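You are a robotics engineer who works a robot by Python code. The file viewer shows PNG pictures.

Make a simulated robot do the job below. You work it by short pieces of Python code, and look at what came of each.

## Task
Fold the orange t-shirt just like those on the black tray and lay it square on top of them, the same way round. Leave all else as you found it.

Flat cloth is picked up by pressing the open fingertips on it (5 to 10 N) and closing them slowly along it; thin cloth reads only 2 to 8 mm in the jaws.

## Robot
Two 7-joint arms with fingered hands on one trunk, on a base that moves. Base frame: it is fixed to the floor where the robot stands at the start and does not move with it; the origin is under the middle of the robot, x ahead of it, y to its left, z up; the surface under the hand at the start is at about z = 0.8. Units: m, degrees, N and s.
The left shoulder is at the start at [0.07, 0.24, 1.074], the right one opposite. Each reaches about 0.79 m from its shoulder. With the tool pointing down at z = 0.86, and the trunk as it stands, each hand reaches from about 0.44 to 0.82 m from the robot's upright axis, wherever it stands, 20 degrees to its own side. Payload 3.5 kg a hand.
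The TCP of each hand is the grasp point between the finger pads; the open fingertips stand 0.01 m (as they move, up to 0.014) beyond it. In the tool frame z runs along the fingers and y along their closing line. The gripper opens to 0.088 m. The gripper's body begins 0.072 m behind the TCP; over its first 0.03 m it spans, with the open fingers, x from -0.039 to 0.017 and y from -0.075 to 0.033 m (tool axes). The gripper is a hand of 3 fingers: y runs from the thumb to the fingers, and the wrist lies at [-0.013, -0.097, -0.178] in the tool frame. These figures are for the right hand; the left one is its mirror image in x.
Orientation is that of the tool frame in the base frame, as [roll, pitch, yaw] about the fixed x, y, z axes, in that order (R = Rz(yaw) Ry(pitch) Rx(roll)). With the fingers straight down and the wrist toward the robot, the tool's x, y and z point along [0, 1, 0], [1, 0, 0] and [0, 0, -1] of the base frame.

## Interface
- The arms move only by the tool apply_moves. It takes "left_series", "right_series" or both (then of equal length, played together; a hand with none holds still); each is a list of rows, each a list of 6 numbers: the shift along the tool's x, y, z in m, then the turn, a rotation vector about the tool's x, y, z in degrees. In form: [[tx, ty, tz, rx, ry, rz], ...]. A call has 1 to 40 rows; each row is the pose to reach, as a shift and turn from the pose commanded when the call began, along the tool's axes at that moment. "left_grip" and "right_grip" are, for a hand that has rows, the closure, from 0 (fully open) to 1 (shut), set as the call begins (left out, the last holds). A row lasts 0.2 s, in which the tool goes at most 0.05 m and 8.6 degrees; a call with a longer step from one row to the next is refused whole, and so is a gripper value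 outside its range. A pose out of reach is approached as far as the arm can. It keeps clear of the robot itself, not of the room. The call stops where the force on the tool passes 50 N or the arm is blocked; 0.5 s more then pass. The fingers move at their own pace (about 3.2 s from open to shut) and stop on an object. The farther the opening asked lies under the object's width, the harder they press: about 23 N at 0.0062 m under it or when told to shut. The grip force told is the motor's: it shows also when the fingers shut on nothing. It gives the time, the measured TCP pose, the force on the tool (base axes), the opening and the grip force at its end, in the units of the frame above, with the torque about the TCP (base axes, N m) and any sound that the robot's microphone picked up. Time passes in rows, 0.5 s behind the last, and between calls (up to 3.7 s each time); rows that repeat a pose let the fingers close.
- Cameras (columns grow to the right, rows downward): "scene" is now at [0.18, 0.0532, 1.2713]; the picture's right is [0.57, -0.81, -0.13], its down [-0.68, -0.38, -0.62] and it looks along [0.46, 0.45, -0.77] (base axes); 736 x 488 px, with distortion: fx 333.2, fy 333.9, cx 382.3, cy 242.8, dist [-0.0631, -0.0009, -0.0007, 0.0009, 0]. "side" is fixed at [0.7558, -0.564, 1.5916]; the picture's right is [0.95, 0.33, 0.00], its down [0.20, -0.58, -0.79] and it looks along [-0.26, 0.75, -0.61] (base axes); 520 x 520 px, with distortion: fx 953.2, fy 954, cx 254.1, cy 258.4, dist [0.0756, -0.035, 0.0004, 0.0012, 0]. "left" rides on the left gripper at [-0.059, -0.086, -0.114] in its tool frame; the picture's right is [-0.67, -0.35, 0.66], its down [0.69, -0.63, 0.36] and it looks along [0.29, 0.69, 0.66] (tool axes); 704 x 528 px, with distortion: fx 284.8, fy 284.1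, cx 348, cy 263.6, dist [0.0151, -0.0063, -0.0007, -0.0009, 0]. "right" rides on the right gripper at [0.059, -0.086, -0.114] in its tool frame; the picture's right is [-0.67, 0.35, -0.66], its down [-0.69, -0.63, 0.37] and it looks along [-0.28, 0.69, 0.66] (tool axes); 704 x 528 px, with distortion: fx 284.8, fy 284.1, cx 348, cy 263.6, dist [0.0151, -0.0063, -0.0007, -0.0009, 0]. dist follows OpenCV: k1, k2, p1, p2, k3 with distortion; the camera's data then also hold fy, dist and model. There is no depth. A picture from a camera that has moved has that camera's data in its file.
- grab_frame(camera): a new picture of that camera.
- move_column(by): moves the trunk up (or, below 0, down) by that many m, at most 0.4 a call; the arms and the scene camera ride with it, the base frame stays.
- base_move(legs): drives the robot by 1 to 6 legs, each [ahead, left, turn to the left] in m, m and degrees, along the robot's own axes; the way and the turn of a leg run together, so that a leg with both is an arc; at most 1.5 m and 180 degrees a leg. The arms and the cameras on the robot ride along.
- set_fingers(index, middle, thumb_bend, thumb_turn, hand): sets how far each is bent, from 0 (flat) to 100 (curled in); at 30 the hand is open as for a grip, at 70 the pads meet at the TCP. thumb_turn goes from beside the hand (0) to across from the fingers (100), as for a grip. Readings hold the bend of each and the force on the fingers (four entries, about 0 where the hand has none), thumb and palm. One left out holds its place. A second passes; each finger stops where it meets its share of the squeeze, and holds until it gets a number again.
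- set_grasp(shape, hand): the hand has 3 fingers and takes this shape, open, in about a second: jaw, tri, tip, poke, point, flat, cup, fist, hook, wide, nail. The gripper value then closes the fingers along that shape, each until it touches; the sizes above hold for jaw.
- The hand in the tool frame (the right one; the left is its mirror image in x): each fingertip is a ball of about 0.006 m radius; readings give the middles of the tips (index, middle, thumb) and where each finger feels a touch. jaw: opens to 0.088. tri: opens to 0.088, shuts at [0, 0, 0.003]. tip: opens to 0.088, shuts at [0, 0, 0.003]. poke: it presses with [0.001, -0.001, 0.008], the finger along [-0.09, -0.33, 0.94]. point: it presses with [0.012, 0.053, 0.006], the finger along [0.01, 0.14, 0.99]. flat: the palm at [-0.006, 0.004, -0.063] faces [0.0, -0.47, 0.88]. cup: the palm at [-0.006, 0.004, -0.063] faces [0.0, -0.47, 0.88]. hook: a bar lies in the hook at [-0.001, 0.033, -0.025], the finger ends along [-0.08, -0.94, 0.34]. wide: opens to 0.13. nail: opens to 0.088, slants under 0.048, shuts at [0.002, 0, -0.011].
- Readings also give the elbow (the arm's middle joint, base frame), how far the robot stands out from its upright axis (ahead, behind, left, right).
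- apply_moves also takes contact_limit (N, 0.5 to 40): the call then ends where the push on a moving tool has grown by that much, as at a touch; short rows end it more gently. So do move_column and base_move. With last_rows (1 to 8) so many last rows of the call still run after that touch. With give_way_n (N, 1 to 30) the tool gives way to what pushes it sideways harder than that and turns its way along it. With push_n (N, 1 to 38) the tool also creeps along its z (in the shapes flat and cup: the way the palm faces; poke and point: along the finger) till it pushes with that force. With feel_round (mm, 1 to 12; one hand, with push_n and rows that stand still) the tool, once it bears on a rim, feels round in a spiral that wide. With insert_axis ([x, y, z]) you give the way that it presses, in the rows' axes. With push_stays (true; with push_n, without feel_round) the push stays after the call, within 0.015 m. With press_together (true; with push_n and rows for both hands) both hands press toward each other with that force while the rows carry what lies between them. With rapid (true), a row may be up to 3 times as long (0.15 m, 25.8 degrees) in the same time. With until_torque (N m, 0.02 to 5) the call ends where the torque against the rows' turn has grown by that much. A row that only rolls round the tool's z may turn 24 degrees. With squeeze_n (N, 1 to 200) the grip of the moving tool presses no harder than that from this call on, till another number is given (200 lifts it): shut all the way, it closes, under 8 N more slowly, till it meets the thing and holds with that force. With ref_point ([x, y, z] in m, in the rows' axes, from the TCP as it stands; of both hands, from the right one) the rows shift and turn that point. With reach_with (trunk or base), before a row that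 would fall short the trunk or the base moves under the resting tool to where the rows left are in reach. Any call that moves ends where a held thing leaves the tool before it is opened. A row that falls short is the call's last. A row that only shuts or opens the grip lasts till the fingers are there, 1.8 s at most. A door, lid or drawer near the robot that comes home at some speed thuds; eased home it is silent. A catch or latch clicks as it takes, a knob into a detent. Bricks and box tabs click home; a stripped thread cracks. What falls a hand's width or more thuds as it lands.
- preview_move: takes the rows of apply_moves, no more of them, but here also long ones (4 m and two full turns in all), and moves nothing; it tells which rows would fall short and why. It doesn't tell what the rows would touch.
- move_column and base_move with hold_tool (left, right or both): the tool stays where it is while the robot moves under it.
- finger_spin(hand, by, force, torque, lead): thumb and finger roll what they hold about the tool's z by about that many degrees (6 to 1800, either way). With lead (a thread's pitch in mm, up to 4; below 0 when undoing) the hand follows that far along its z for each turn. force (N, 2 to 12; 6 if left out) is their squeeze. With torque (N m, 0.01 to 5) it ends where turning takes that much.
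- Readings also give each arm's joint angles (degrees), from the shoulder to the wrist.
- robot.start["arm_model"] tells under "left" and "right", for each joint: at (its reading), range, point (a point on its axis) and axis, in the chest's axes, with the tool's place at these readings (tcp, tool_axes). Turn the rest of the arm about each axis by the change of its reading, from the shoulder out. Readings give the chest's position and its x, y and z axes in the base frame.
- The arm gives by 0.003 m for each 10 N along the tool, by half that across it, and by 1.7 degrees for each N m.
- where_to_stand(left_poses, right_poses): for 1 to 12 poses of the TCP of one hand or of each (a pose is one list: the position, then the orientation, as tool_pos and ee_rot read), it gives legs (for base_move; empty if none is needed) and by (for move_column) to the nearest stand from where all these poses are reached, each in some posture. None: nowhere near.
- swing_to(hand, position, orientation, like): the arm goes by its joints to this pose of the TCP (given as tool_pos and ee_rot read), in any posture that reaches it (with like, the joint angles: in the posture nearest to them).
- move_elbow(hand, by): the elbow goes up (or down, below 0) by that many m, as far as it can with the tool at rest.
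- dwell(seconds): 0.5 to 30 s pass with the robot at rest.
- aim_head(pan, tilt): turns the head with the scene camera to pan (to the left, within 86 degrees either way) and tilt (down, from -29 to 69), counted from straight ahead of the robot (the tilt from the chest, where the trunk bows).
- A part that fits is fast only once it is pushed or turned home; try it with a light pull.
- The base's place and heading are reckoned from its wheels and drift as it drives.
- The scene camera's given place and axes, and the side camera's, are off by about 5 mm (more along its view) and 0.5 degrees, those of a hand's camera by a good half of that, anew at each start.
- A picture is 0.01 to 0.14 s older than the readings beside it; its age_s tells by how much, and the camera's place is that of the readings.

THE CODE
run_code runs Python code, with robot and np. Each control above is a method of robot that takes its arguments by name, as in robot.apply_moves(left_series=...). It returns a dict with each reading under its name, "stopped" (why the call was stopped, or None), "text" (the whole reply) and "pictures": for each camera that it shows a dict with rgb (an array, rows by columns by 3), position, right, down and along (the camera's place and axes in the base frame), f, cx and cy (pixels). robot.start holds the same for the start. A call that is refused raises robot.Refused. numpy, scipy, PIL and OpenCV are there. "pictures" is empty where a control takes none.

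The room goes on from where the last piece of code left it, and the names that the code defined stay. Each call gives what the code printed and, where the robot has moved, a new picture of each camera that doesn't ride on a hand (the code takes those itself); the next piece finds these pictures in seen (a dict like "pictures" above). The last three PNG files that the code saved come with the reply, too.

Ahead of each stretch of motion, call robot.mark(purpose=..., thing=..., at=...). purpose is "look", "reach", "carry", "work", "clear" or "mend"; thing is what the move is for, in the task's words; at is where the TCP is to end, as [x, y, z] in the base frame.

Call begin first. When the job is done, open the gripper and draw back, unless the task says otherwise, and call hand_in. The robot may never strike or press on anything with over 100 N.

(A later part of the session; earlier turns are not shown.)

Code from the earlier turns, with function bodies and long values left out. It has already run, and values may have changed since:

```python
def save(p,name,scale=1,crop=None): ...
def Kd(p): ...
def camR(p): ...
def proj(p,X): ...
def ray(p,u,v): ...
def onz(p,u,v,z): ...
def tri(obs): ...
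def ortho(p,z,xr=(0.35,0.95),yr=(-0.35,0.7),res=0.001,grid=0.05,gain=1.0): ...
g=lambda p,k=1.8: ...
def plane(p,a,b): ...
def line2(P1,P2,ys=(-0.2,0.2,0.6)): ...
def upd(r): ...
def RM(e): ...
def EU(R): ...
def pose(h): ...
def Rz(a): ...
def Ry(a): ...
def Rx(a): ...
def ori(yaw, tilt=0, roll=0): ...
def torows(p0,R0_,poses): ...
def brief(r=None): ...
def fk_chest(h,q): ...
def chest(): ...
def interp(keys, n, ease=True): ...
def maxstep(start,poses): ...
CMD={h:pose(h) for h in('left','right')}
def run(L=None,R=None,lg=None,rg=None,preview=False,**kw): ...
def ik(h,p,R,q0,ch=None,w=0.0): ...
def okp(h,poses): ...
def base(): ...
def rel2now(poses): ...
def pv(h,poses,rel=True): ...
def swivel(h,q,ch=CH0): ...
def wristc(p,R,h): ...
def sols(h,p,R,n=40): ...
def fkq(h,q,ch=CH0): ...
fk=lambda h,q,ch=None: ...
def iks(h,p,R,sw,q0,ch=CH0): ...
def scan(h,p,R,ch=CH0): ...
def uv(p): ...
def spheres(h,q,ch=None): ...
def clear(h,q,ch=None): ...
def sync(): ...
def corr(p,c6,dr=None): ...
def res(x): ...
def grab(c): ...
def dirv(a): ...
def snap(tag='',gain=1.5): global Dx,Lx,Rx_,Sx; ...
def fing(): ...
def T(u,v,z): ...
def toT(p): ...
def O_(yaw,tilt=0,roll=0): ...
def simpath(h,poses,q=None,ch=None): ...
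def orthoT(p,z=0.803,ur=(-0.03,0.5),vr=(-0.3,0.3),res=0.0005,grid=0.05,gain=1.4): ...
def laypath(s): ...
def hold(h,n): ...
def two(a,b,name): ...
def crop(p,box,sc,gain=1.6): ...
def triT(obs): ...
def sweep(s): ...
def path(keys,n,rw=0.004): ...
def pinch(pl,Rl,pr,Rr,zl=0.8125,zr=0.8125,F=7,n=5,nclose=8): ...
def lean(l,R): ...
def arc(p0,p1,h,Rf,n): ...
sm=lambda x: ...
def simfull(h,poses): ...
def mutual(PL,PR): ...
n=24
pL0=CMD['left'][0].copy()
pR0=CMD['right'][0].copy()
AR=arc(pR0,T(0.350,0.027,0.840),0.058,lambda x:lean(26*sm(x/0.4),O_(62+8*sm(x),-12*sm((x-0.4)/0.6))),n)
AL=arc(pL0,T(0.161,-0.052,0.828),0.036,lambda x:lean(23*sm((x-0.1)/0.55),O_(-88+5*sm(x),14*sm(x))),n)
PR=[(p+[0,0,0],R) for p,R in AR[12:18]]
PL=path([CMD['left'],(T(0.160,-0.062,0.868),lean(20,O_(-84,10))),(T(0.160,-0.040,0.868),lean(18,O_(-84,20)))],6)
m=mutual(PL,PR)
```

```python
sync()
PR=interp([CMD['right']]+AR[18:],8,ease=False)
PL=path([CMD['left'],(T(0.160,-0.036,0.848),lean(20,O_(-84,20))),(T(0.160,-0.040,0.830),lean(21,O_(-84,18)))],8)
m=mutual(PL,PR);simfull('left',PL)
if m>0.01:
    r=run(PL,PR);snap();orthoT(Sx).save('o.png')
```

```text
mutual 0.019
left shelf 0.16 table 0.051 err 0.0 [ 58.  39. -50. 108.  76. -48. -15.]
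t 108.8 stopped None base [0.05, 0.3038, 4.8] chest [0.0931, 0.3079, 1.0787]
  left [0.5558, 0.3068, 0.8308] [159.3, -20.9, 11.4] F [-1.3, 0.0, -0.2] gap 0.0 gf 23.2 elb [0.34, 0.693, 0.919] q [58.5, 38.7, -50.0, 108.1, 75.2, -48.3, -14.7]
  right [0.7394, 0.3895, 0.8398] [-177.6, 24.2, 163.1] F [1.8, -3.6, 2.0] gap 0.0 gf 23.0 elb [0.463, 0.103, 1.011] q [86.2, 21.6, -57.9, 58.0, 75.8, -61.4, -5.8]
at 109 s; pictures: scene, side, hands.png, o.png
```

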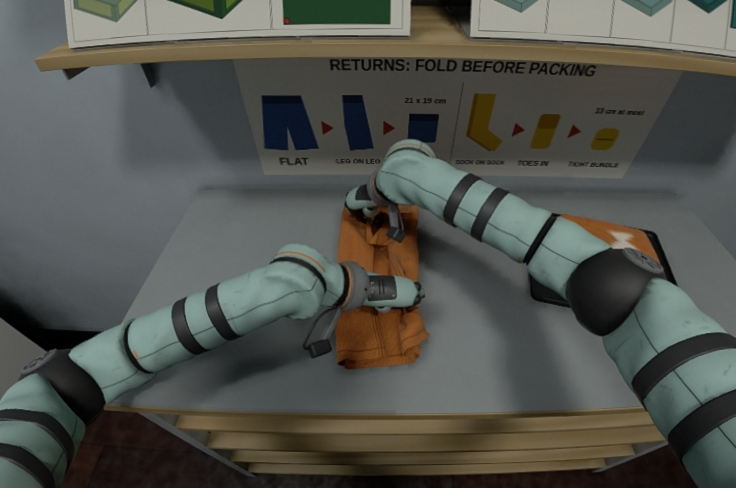

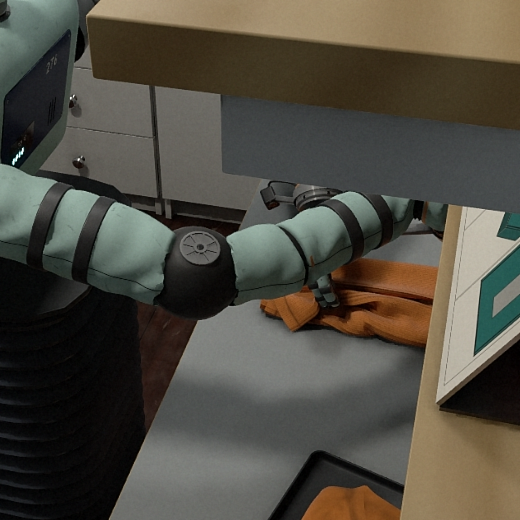

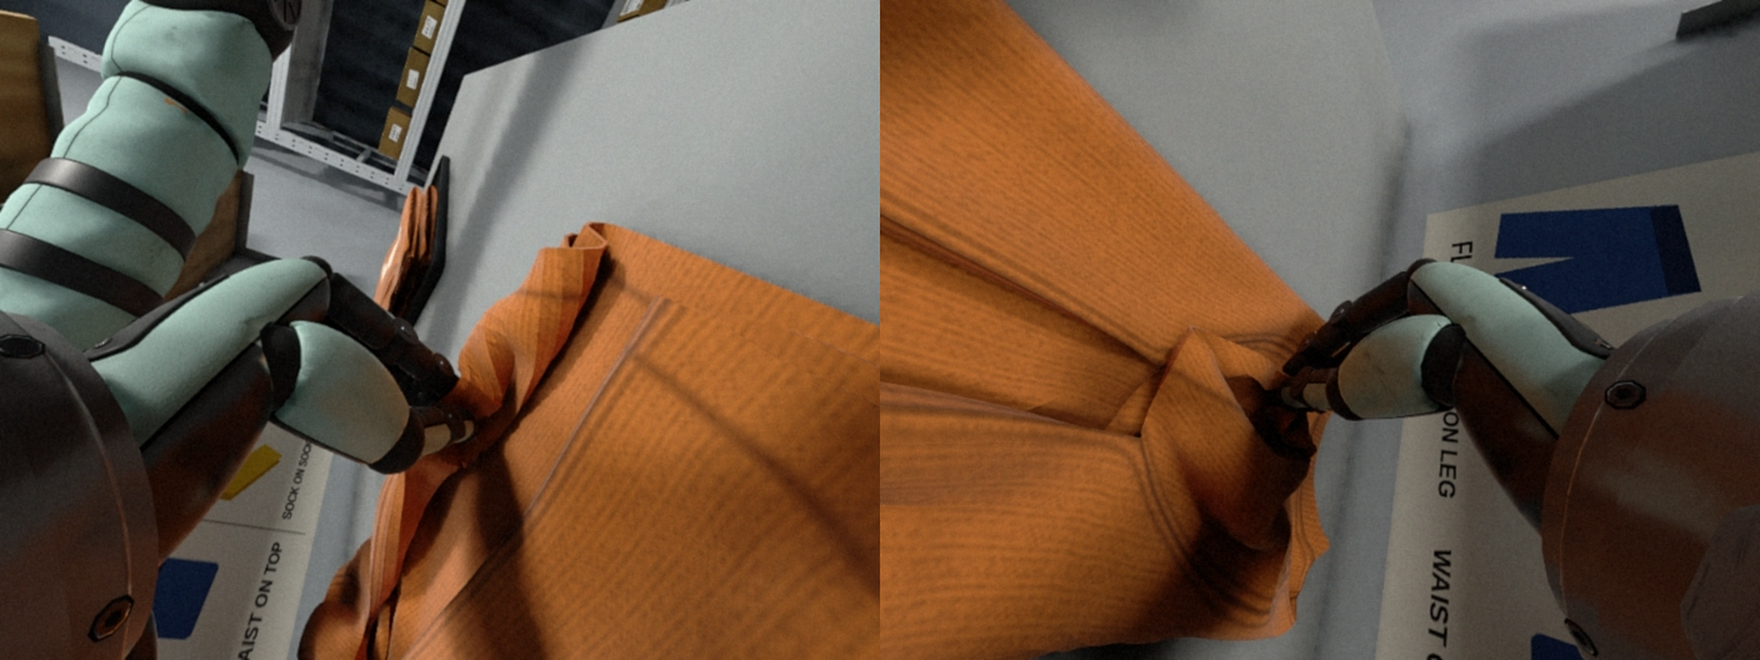

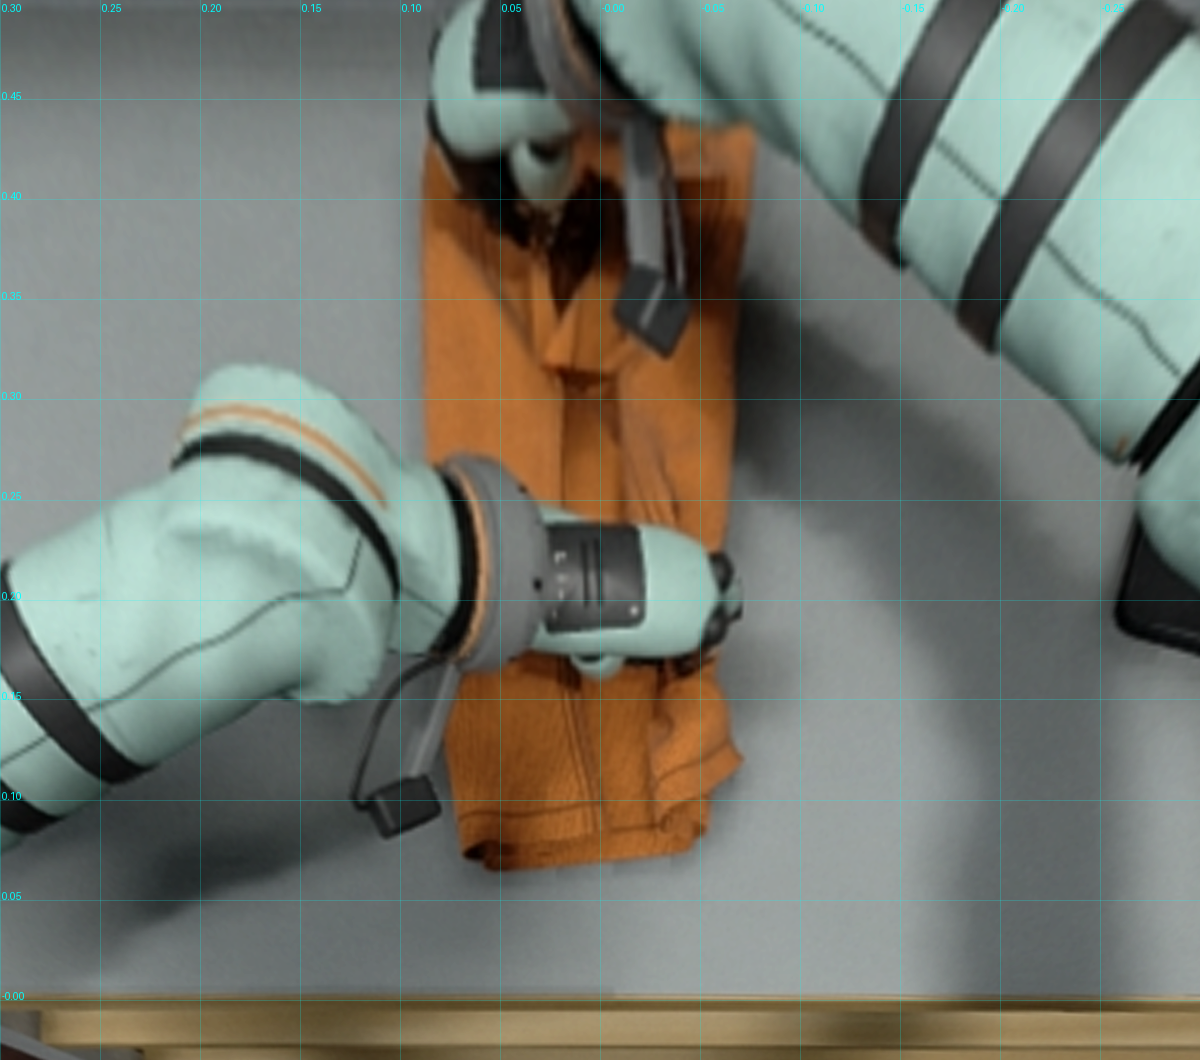

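```python
sync()
robot.mark(purpose='mend',thing='orange t-shirt, right side fold',at=list(map(float,T(0.16,-0.064,0.828))))
PL=path([CMD['left'],(T(0.160,-0.064,0.829),lean(21,O_(-84,14)))],5)
PR=path([CMD['right'],(T(0.351,0.030,0.837),CMD['right'][1])],5)
r=run(PL,PR)
robot.mark(purpose='clear',thing='orange t-shirt, right side',at=list(map(float,T(0.33,0.085,0.86))))
PL=path([CMD['left'],(T(0.160,-0.060,0.829),lean(21,O_(-84,8)))],5)
PR=path([CMD['right'],(T(0.352,0.036,0.836),lean(26,O_(68,-8)))],5)
PL+=path([PL[-1],(T(0.158,-0.04,0.827),lean(20,O_(-84,0))),(T(0.156,-0.005,0.826),lean(20,O_(-84,0)))],9,rw=0.001)
PR+=path([PR[-1],(T(0.352,0.05,0.833),lean(25,O_(64,-3))),(T(0.352,0.09,0.831),lean(24,O_(60,0)))],9,rw=0.001)
PL+=path([PL[-1],(T(0.145,0.01,0.855),lean(16,O_(-78,0))),(T(0.11,0.05,0.87),lean(8,O_(-65,0)))],9)
PR+=path([PR[-1],(T(0.345,0.092,0.86),lean(24,O_(58,0))),(T(0.31,0.03,0.88),lean(20,O_(56,0)))],9)
m=mutual(PL,PR);c=min(simfull('left',PL),simfull('right',PR))
r=run(PL,PR,preview=True)
if 'every row' in r['text'] and c>0.035 and m>0.01:
    r=run(PL,PR,lg=0.66,rg=0.66);snap();orthoT(Sx).save('o.png')
```

```text
t 110.3 stopped None base [0.05, 0.3038, 4.8] chest [0.0931, 0.3077, 1.0787]
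  left [0.557, 0.2829, 0.8283] [163.8, -21.1, 11.5] F [-0.4, 0.4, -1.0] gap 0.0 gf 23.2 elb [0.357, 0.666, 0.92] q [62.0, 33.9, -52.2, 106.5, 69.4, -54.9, -5.1]
  right [0.7393, 0.3929, 0.8373] [-177.1, 24.2, 163.0] F [0.5, -3.1, 0.4] gap 0.0 gf 23.3 elb [0.462, 0.108, 1.011] q [86.5, 20.7, -58.2, 56.9, 75.5, -61.4, -5.5]
mutual 0.004
left shelf 0.16 table 0.045 err 0.0 [ 65.  53. -49. 126.  81. -77.  37.]
right shelf 0.067 table 0.052 err 0.0 [ 80.  30. -53.  80.  67. -62.  20.]
every row is in reach
left fingertips at the last pose, as now bent (base frame): [[0.492, 0.391, 0.867], [0.503, 0.398, 0.868], [0.491, 0.405, 0.867]]
right fingertips at the last pose, as now bent (base frame): [[0.699, 0.4, 0.878], [0.709, 0.389, 0.88], [0.698, 0.39, 0.877]]
at 110 s; pictures: scene, side
```

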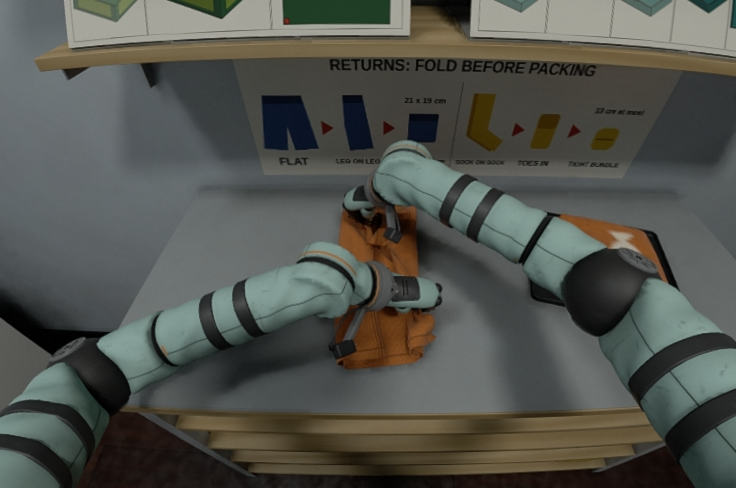

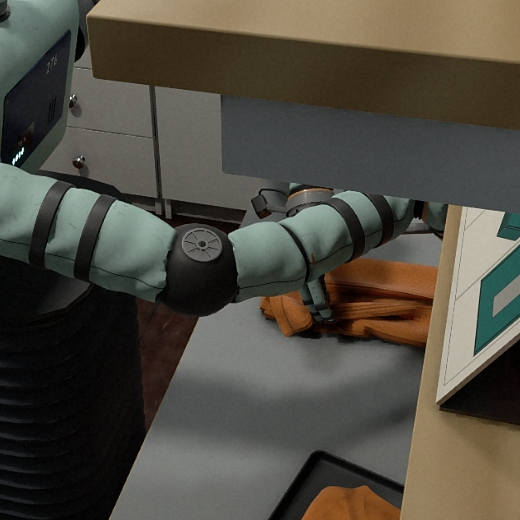

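```python
sync()
PL=path([CMD['left'],(T(0.159,-0.061,0.831),lean(21,O_(-84,10)))],5)
PR=path([CMD['right'],(T(0.352,0.036,0.836),lean(26,O_(68,-8)))],5)
PL+=path([PL[-1],(T(0.152,-0.052,0.858),lean(20,O_(-82,5))),(T(0.12,0.03,0.875),lean(14,O_(-72,0)))],9)
PR+=path([PR[-1],(T(0.352,0.05,0.833),lean(25,O_(64,-3))),(T(0.352,0.09,0.831),lean(24,O_(60,0)))],9,rw=0.001)
PL+=path([PL[-1],(T(0.11,0.12,0.875),lean(5,O_(-62,0))),(T(0.11,0.17,0.87),O_(-55))],14)
PR+=path([PR[-1],(T(0.345,0.092,0.86),lean(24,O_(58,0))),(T(0.29,0.0,0.88),lean(18,O_(56,0))),(T(0.16,-0.13,0.875),O_(60))],14)
m=mutual(PL,PR);c=min(simfull('left',PL),simfull('right',PR));print(maxstep(CMD['right'],PR))
r=run(PL,PR,preview=True)
if 'every row' in r['text'] and c>0.035 and m>0.012:
    r=run(PL,PR,lg=0.66,rg=0.66);snap();orthoT(Sx).save('o.png')
```

```text
mutual -0.007
left shelf 0.162 table 0.056 err 0.0 [ 54.  74. -39. 127.  96. -68.  27.]
right shelf 0.07 table 0.052 err 0.0 [ 66.  64. -48. 114. 100. -71.  21.]
(np.float64(0.03570786474531031), np.float64(2.9879308070602737))
every row is in reach
left fingertips at the last pose, as now bent (base frame): [[0.483, 0.51, 0.869], [0.493, 0.519, 0.868], [0.479, 0.523, 0.869]]
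right fingertips at the last pose, as now bent (base frame): [[0.562, 0.227, 0.872], [0.573, 0.217, 0.871], [0.562, 0.216, 0.872]]
at 110 s; pictures: scene, side
```

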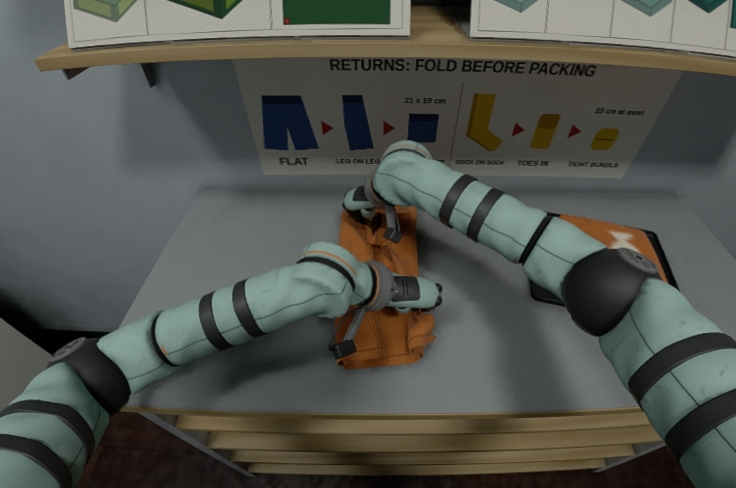

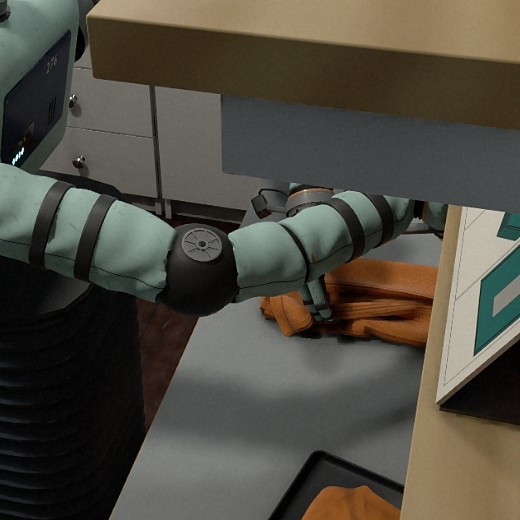

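```python
PL=path([CMD['left'],(T(0.159,-0.061,0.831),lean(23,O_(-84,12)))],5)
PR=path([CMD['right'],(T(0.352,0.034,0.837),lean(26,O_(69,-10)))],5)
PL+=path([PL[-1],(T(0.147,-0.054,0.855),lean(25,O_(-82,12))),(T(0.10,0.0,0.875),lean(20,O_(-74,8))),(T(0.09,0.10,0.875),lean(10,O_(-64,3))),(T(0.10,0.17,0.87),O_(-55))],18)
PR+=[PR[-1]]*7
PR+=path([PR[-1],(T(0.352,0.05,0.833),lean(25,O_(64,-3))),(T(0.352,0.09,0.831),lean(24,O_(60,0)))],9,rw=0.001)
PR+=path([PR[-1],(T(0.345,0.092,0.86),lean(24,O_(58,0))),(T(0.29,0.0,0.88),lean(18,O_(56,0))),(T(0.16,-0.13,0.875),O_(60))],14)
PL+=[PL[-1]]*(len(PR)-len(PL))
m=mutual(PL,PR);c=min(simfull('left',PL),simfull('right',PR));print(maxstep(CMD['left'],PL))
r=run(PL,PR,preview=True)
if 'every row' in r['text'] and c>0.035 and m>0.012:
    r=run(PL,PR,lg=0.66,rg=0.66);snap();orthoT(Sx).save('o.png')
```

```text
mutual 0.016
left shelf 0.178 table 0.056 err 0.0 [ 50.  73. -35. 129.  96. -71.  28.]
right shelf 0.07 table 0.052 err 0.0 [ 66.  64. -48. 114. 100. -71.  21.]
(np.float64(0.02133620808995681), np.float64(3.411846433596562))
every row is in reach
left fingertips at the last pose, as now bent (base frame): [[0.473, 0.509, 0.869], [0.483, 0.518, 0.868], [0.469, 0.522, 0.869]]
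right fingertips at the last pose, as now bent (base frame): [[0.562, 0.227, 0.872], [0.573, 0.217, 0.871], [0.562, 0.216, 0.872]]
t 117.7 stopped None base [0.05, 0.3038, 4.8] chest [0.092, 0.3074, 1.0787]
  left [0.4773, 0.5104, 0.8711] [-179.9, 0.1, 40.0] F [-1.2, -1.7, -1.6] gap 0.0306 gf 0.1 elb [0.248, 0.819, 1.019] q [50.9, 73.5, -35.5, 129.7, 96.2, -71.3, 29.2]
  right [0.5627, 0.2169, 0.8749] [179.7, 0.1, 154.7] F [2.5, -2.2, 0.1] gap 0.0306 gf 0.1 elb [0.387, -0.126, 1.029] q [67.2, 65.3, -49.1, 114.9, 99.9, -68.8, 20.5]
at 118 s; pictures: scene, side, hands.png, o.png
```

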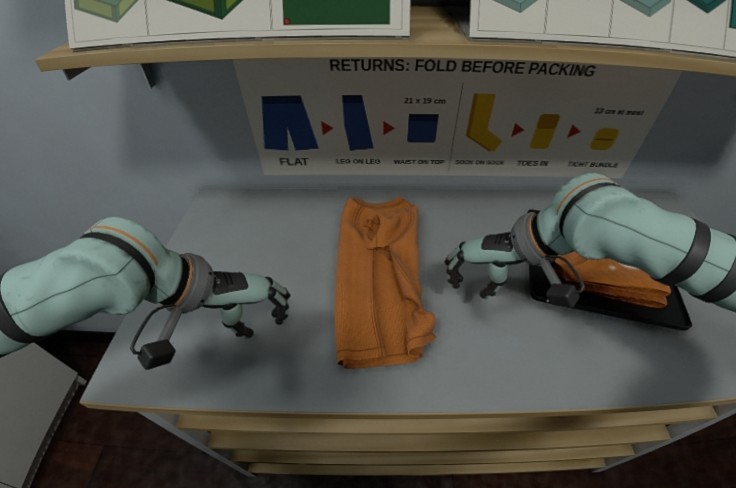

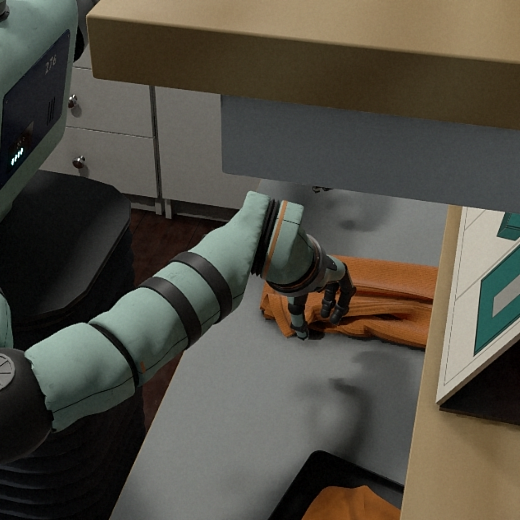

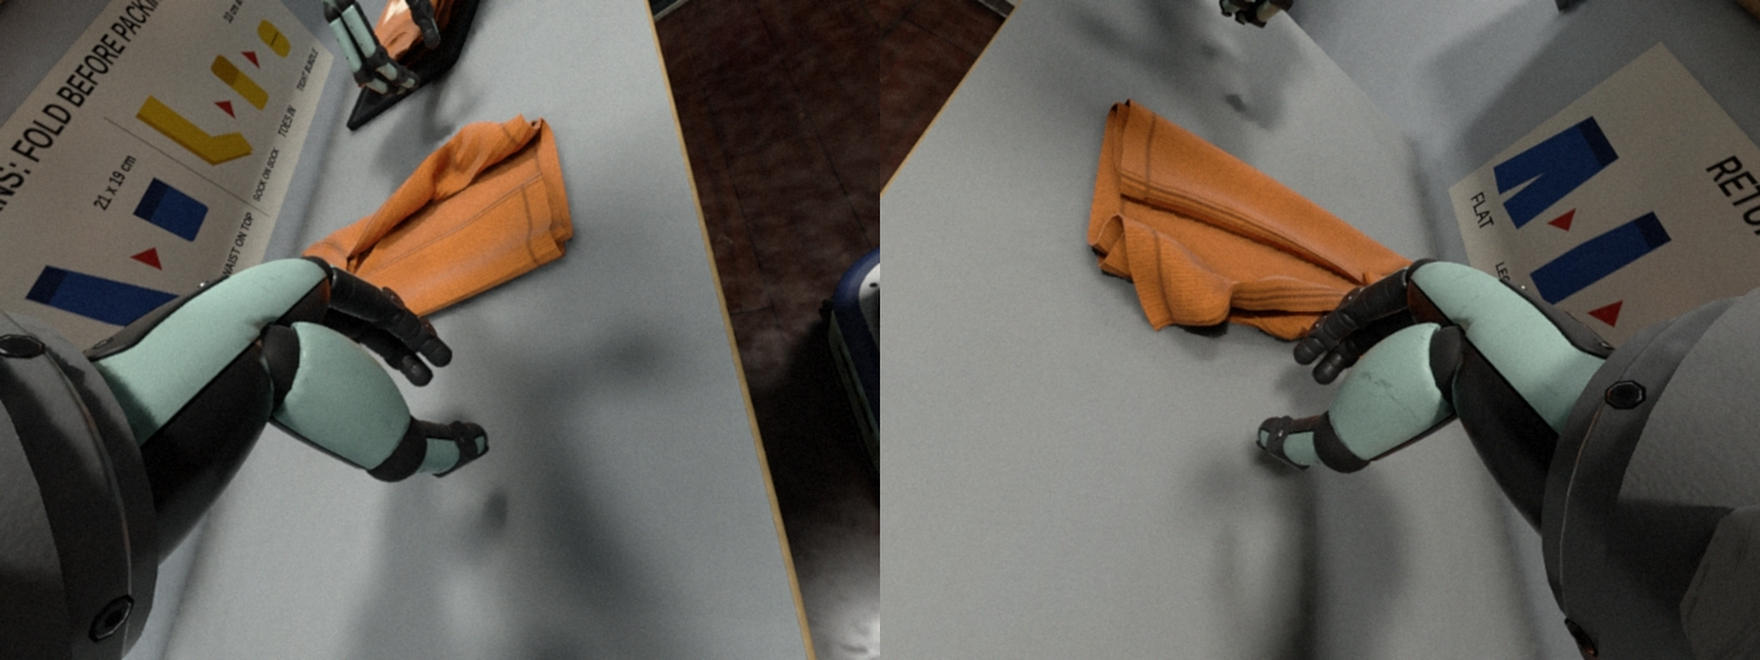

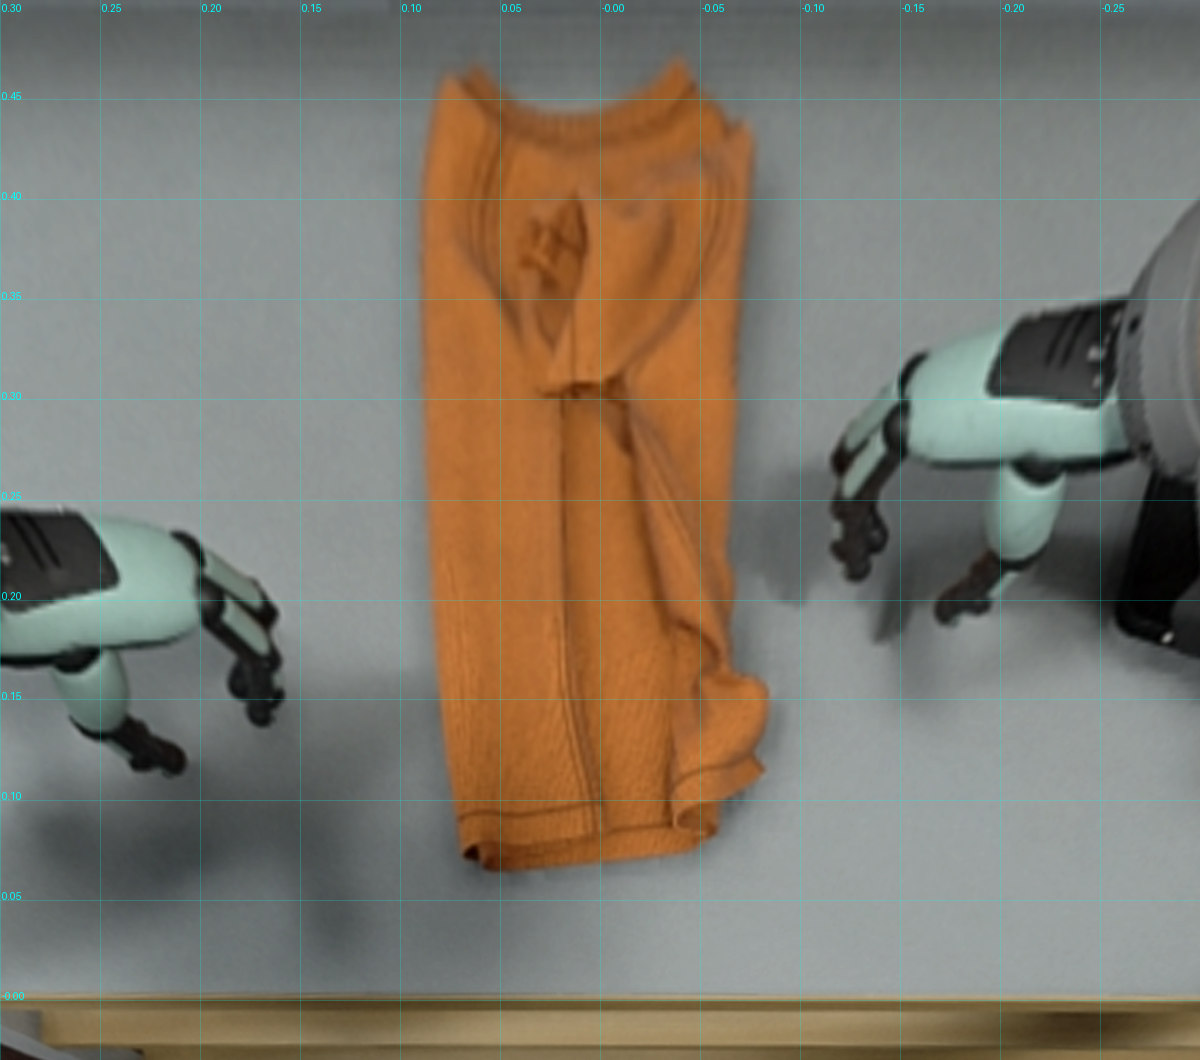

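```python
sync()
two(crop(Rx_,(150,120,400,300),4.5),crop(Sx,(385,285,455,375),9),'z.png')
two(crop(Dx,(250,250,440,360),5),crop(Lx,(260,70,480,230),4),'z2.png')
print('corner',triT([(Rx_,(1157-880)/1.25,331/1.25),(Sx,*(proj(Sx,T(0.115,-0.083,0.803))[0]+0.5))]))
```

```text
corner (array([ 0.1176, -0.0836,  0.7992]), [array([-0.7,  0.1]), array([-0.1, -0.3])])
at 118 s; pictures: z.png, z2.png
```

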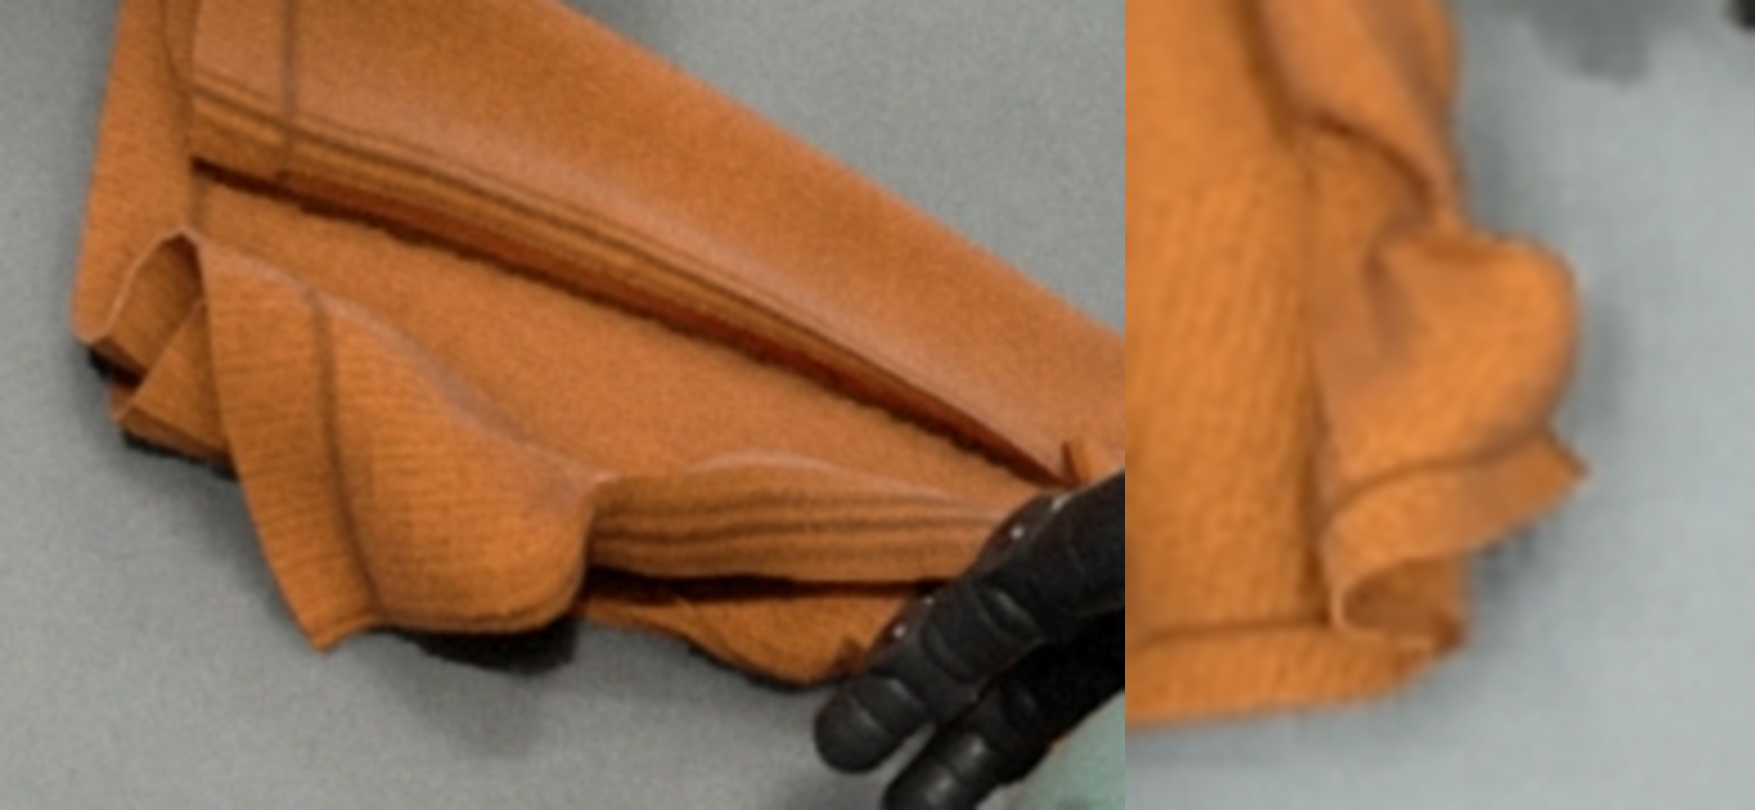

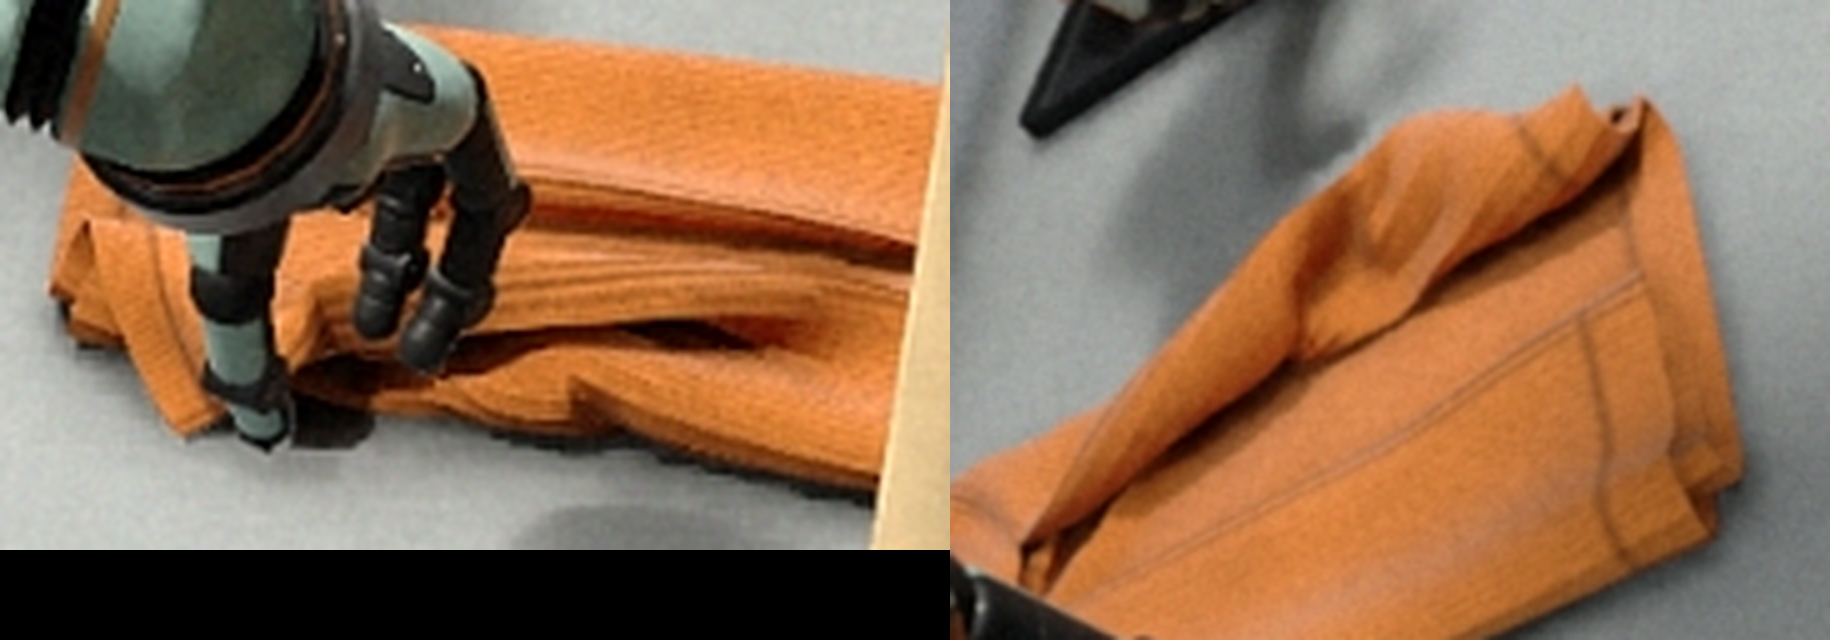

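```python
robot.mark(purpose='mend',thing='orange t-shirt, right hem corner',at=list(map(float,T(0.121,-0.078,0.81))))
PR=path([CMD['right'],(T(0.13,-0.092,0.862),O_(20)),(T(0.121,-0.078,0.842),O_(2)),(T(0.121,-0.078,0.8135),O_(2))],15,rw=0.002)
print(maxstep(CMD['right'],PR));simfull('right',PR)
r=run(None,PR,preview=True)
if 'every row' in r['text']:
    r=run(None,PR,rg=0.62);snap();fing()
    two(crop(Dx,(250,250,440,360),5),crop(Sx,(385,285,475,375),7),'z2.png')
```

```text
(np.float64(0.009396319000263387), np.float64(6.23524521519152))
right shelf 0.122 table 0.034 err 0.0 [  72.   47.  -68.  126.   71. -112.  125.]
every row is in reach
right fingertips at the last pose, as now bent (base frame): [[0.54, 0.273, 0.81], [0.542, 0.259, 0.81], [0.499, 0.263, 0.81]]
t 121.1 stopped None base [0.05, 0.3038, 4.8] chest [0.0921, 0.308, 1.0787]
  left [0.4773, 0.5109, 0.871] [180.0, 0.1, 40.0] F [-1.2, -1.7, -1.7] gap 0.0306 gf 0.1 elb [0.248, 0.819, 1.019] q [51.0, 73.5, -35.5, 129.7, 96.2, -71.3, 29.2]
  right [0.5195, 0.2653, 0.8131] [-179.7, 0.0, 97.3] F [2.8, -4.1, 1.9] gap 0.0331 gf 0.0 elb [0.431, -0.047, 0.995] q [73.3, 48.1, -68.9, 127.1, 71.1, -111.3, 125.1]
    left ff [0.1, 0.1, 0.1, 0.0, 0.0, 0.1] tips [[-0.005, 0.0211, 0.0032], [0.0087, 0.0207, 0.0035], [-0.0003, -0.0221, 0.0016]]
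    right ff [0.1, 0.0, 0.1, 0.0, 0.1, 0.1] tips [[0.0051, 0.0224, 0.0033], [-0.0085, 0.0228, 0.0036], [-0.0003, -0.0224, 0.0023]]
at 121 s; pictures: scene, side, hands.png, z2.png
```

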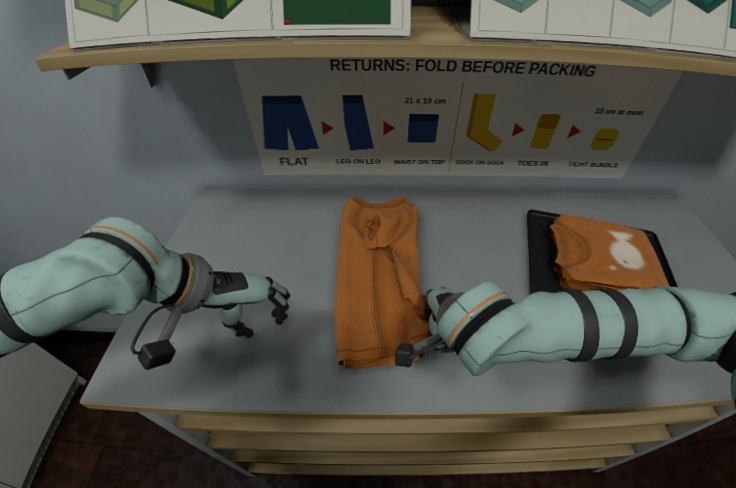

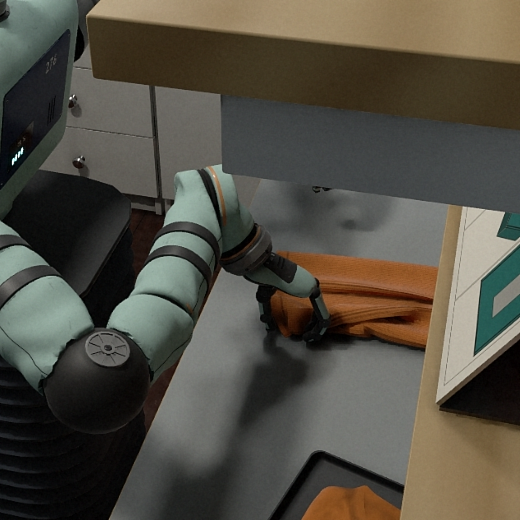

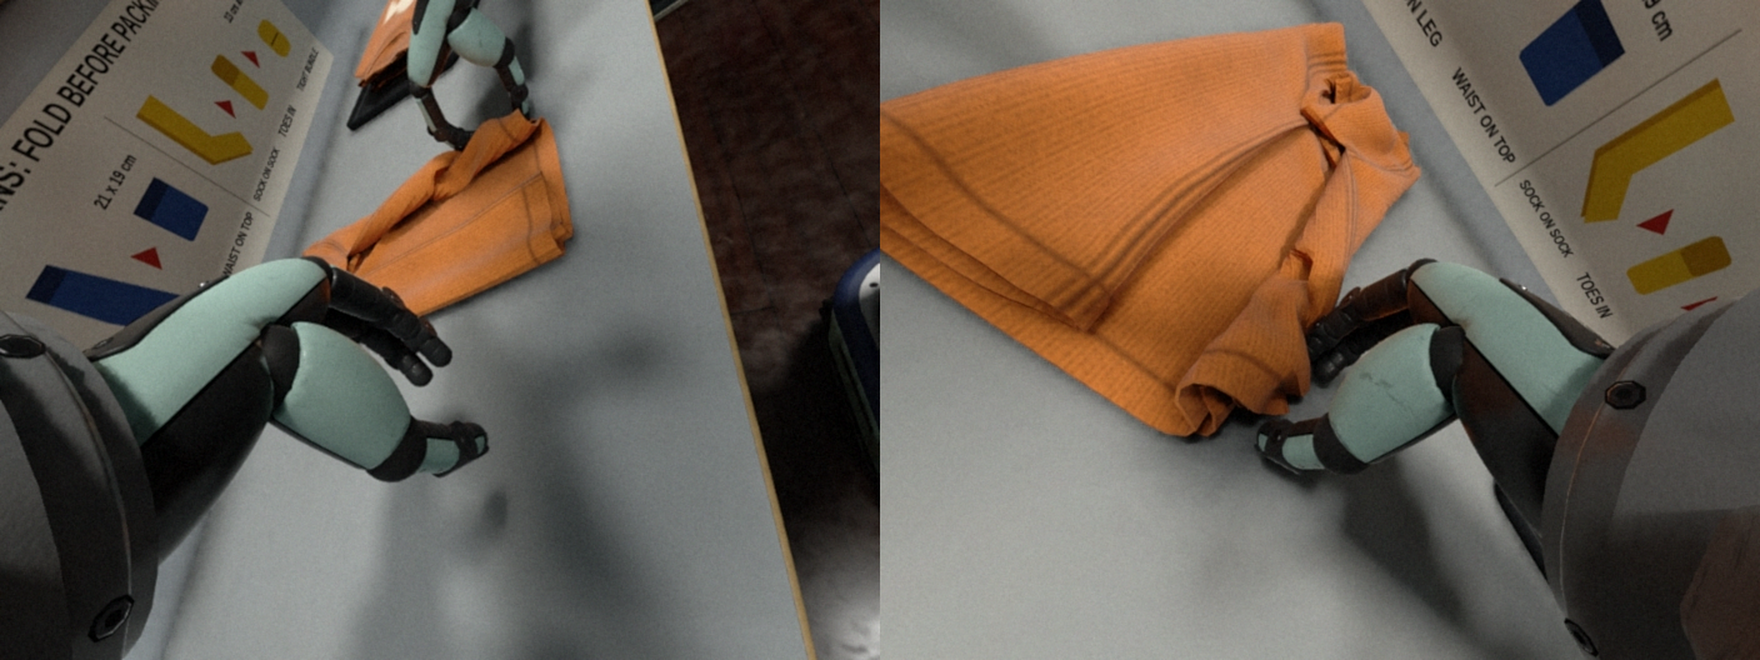

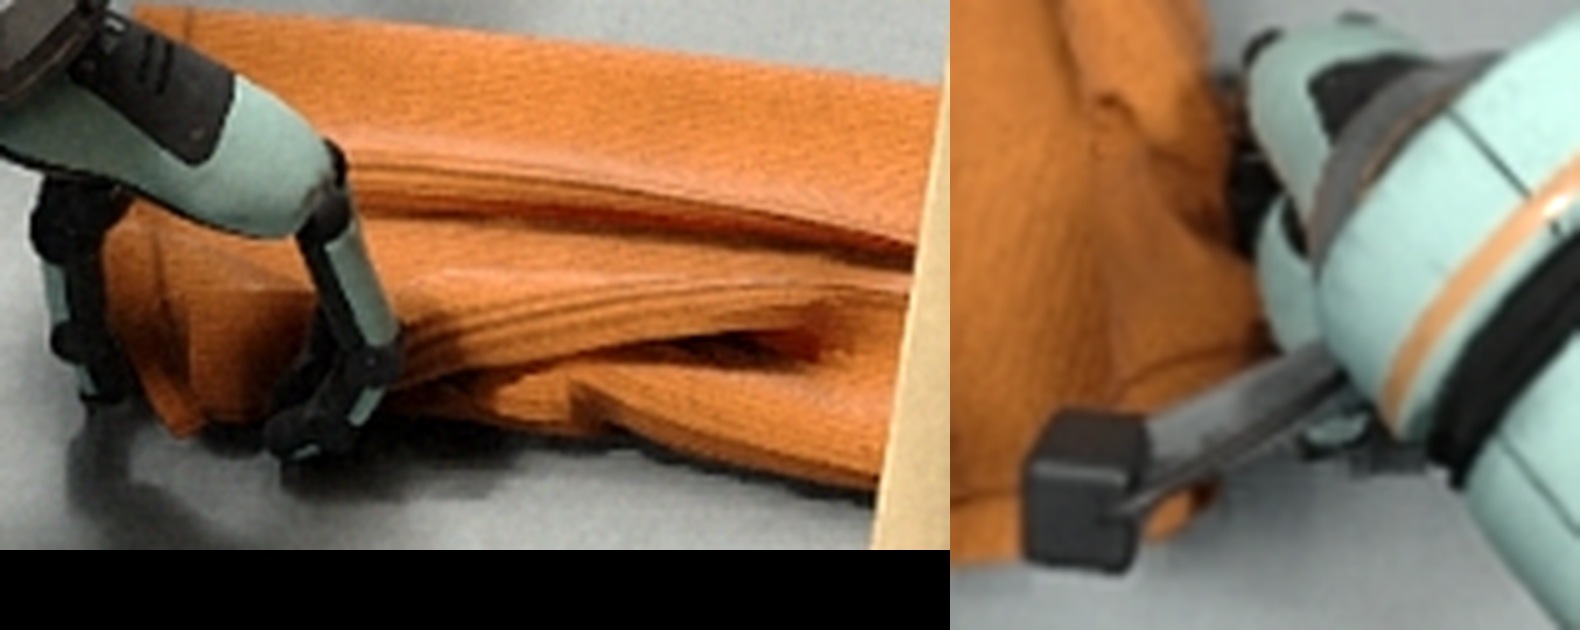

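```python
sync()
PR=path([CMD['right'],(T(0.121,-0.076,0.8105),O_(2))],2)
r=run(None,PR+[PR[-1]]*8,rg=1.0);snap();fing()
two(crop(Dx,(250,250,440,360),5),crop(Rx_,(220,190,400,400),3.5),'z2.png')
```

```text
t 123.4 stopped None base [0.05, 0.3038, 4.8] chest [0.092, 0.308, 1.0787]
  left [0.4773, 0.5108, 0.871] [180.0, 0.1, 40.0] F [-1.3, -1.6, -1.6] gap 0.0306 gf 0.2 elb [0.248, 0.819, 1.019] q [51.0, 73.4, -35.5, 129.7, 96.2, -71.3, 29.2]
  right [0.5196, 0.2679, 0.8111] [179.9, 0.1, 96.8] F [0.9, -5.1, 2.9] gap 0.0 gf 22.9 elb [0.432, -0.044, 0.992] q [73.3, 47.3, -69.3, 126.7, 70.5, -112.1, 126.2]
    left ff [0.0, 0.1, 0.0, 0.0, 0.1, 0.1] tips [[-0.005, 0.0211, 0.0032], [0.0087, 0.0207, 0.0035], [-0.0003, -0.0221, 0.0016]]
    right ff [0.0, 0.0, 0.0, 0.1, 0.0, 0.0] tips [[0.0057, 0.0036, 0.0039], [-0.009, -0.0048, 0.0016], [-0.0014, -0.0049, 0.0027]]
at 123 s; pictures: scene, side, hands.png, z2.png
```

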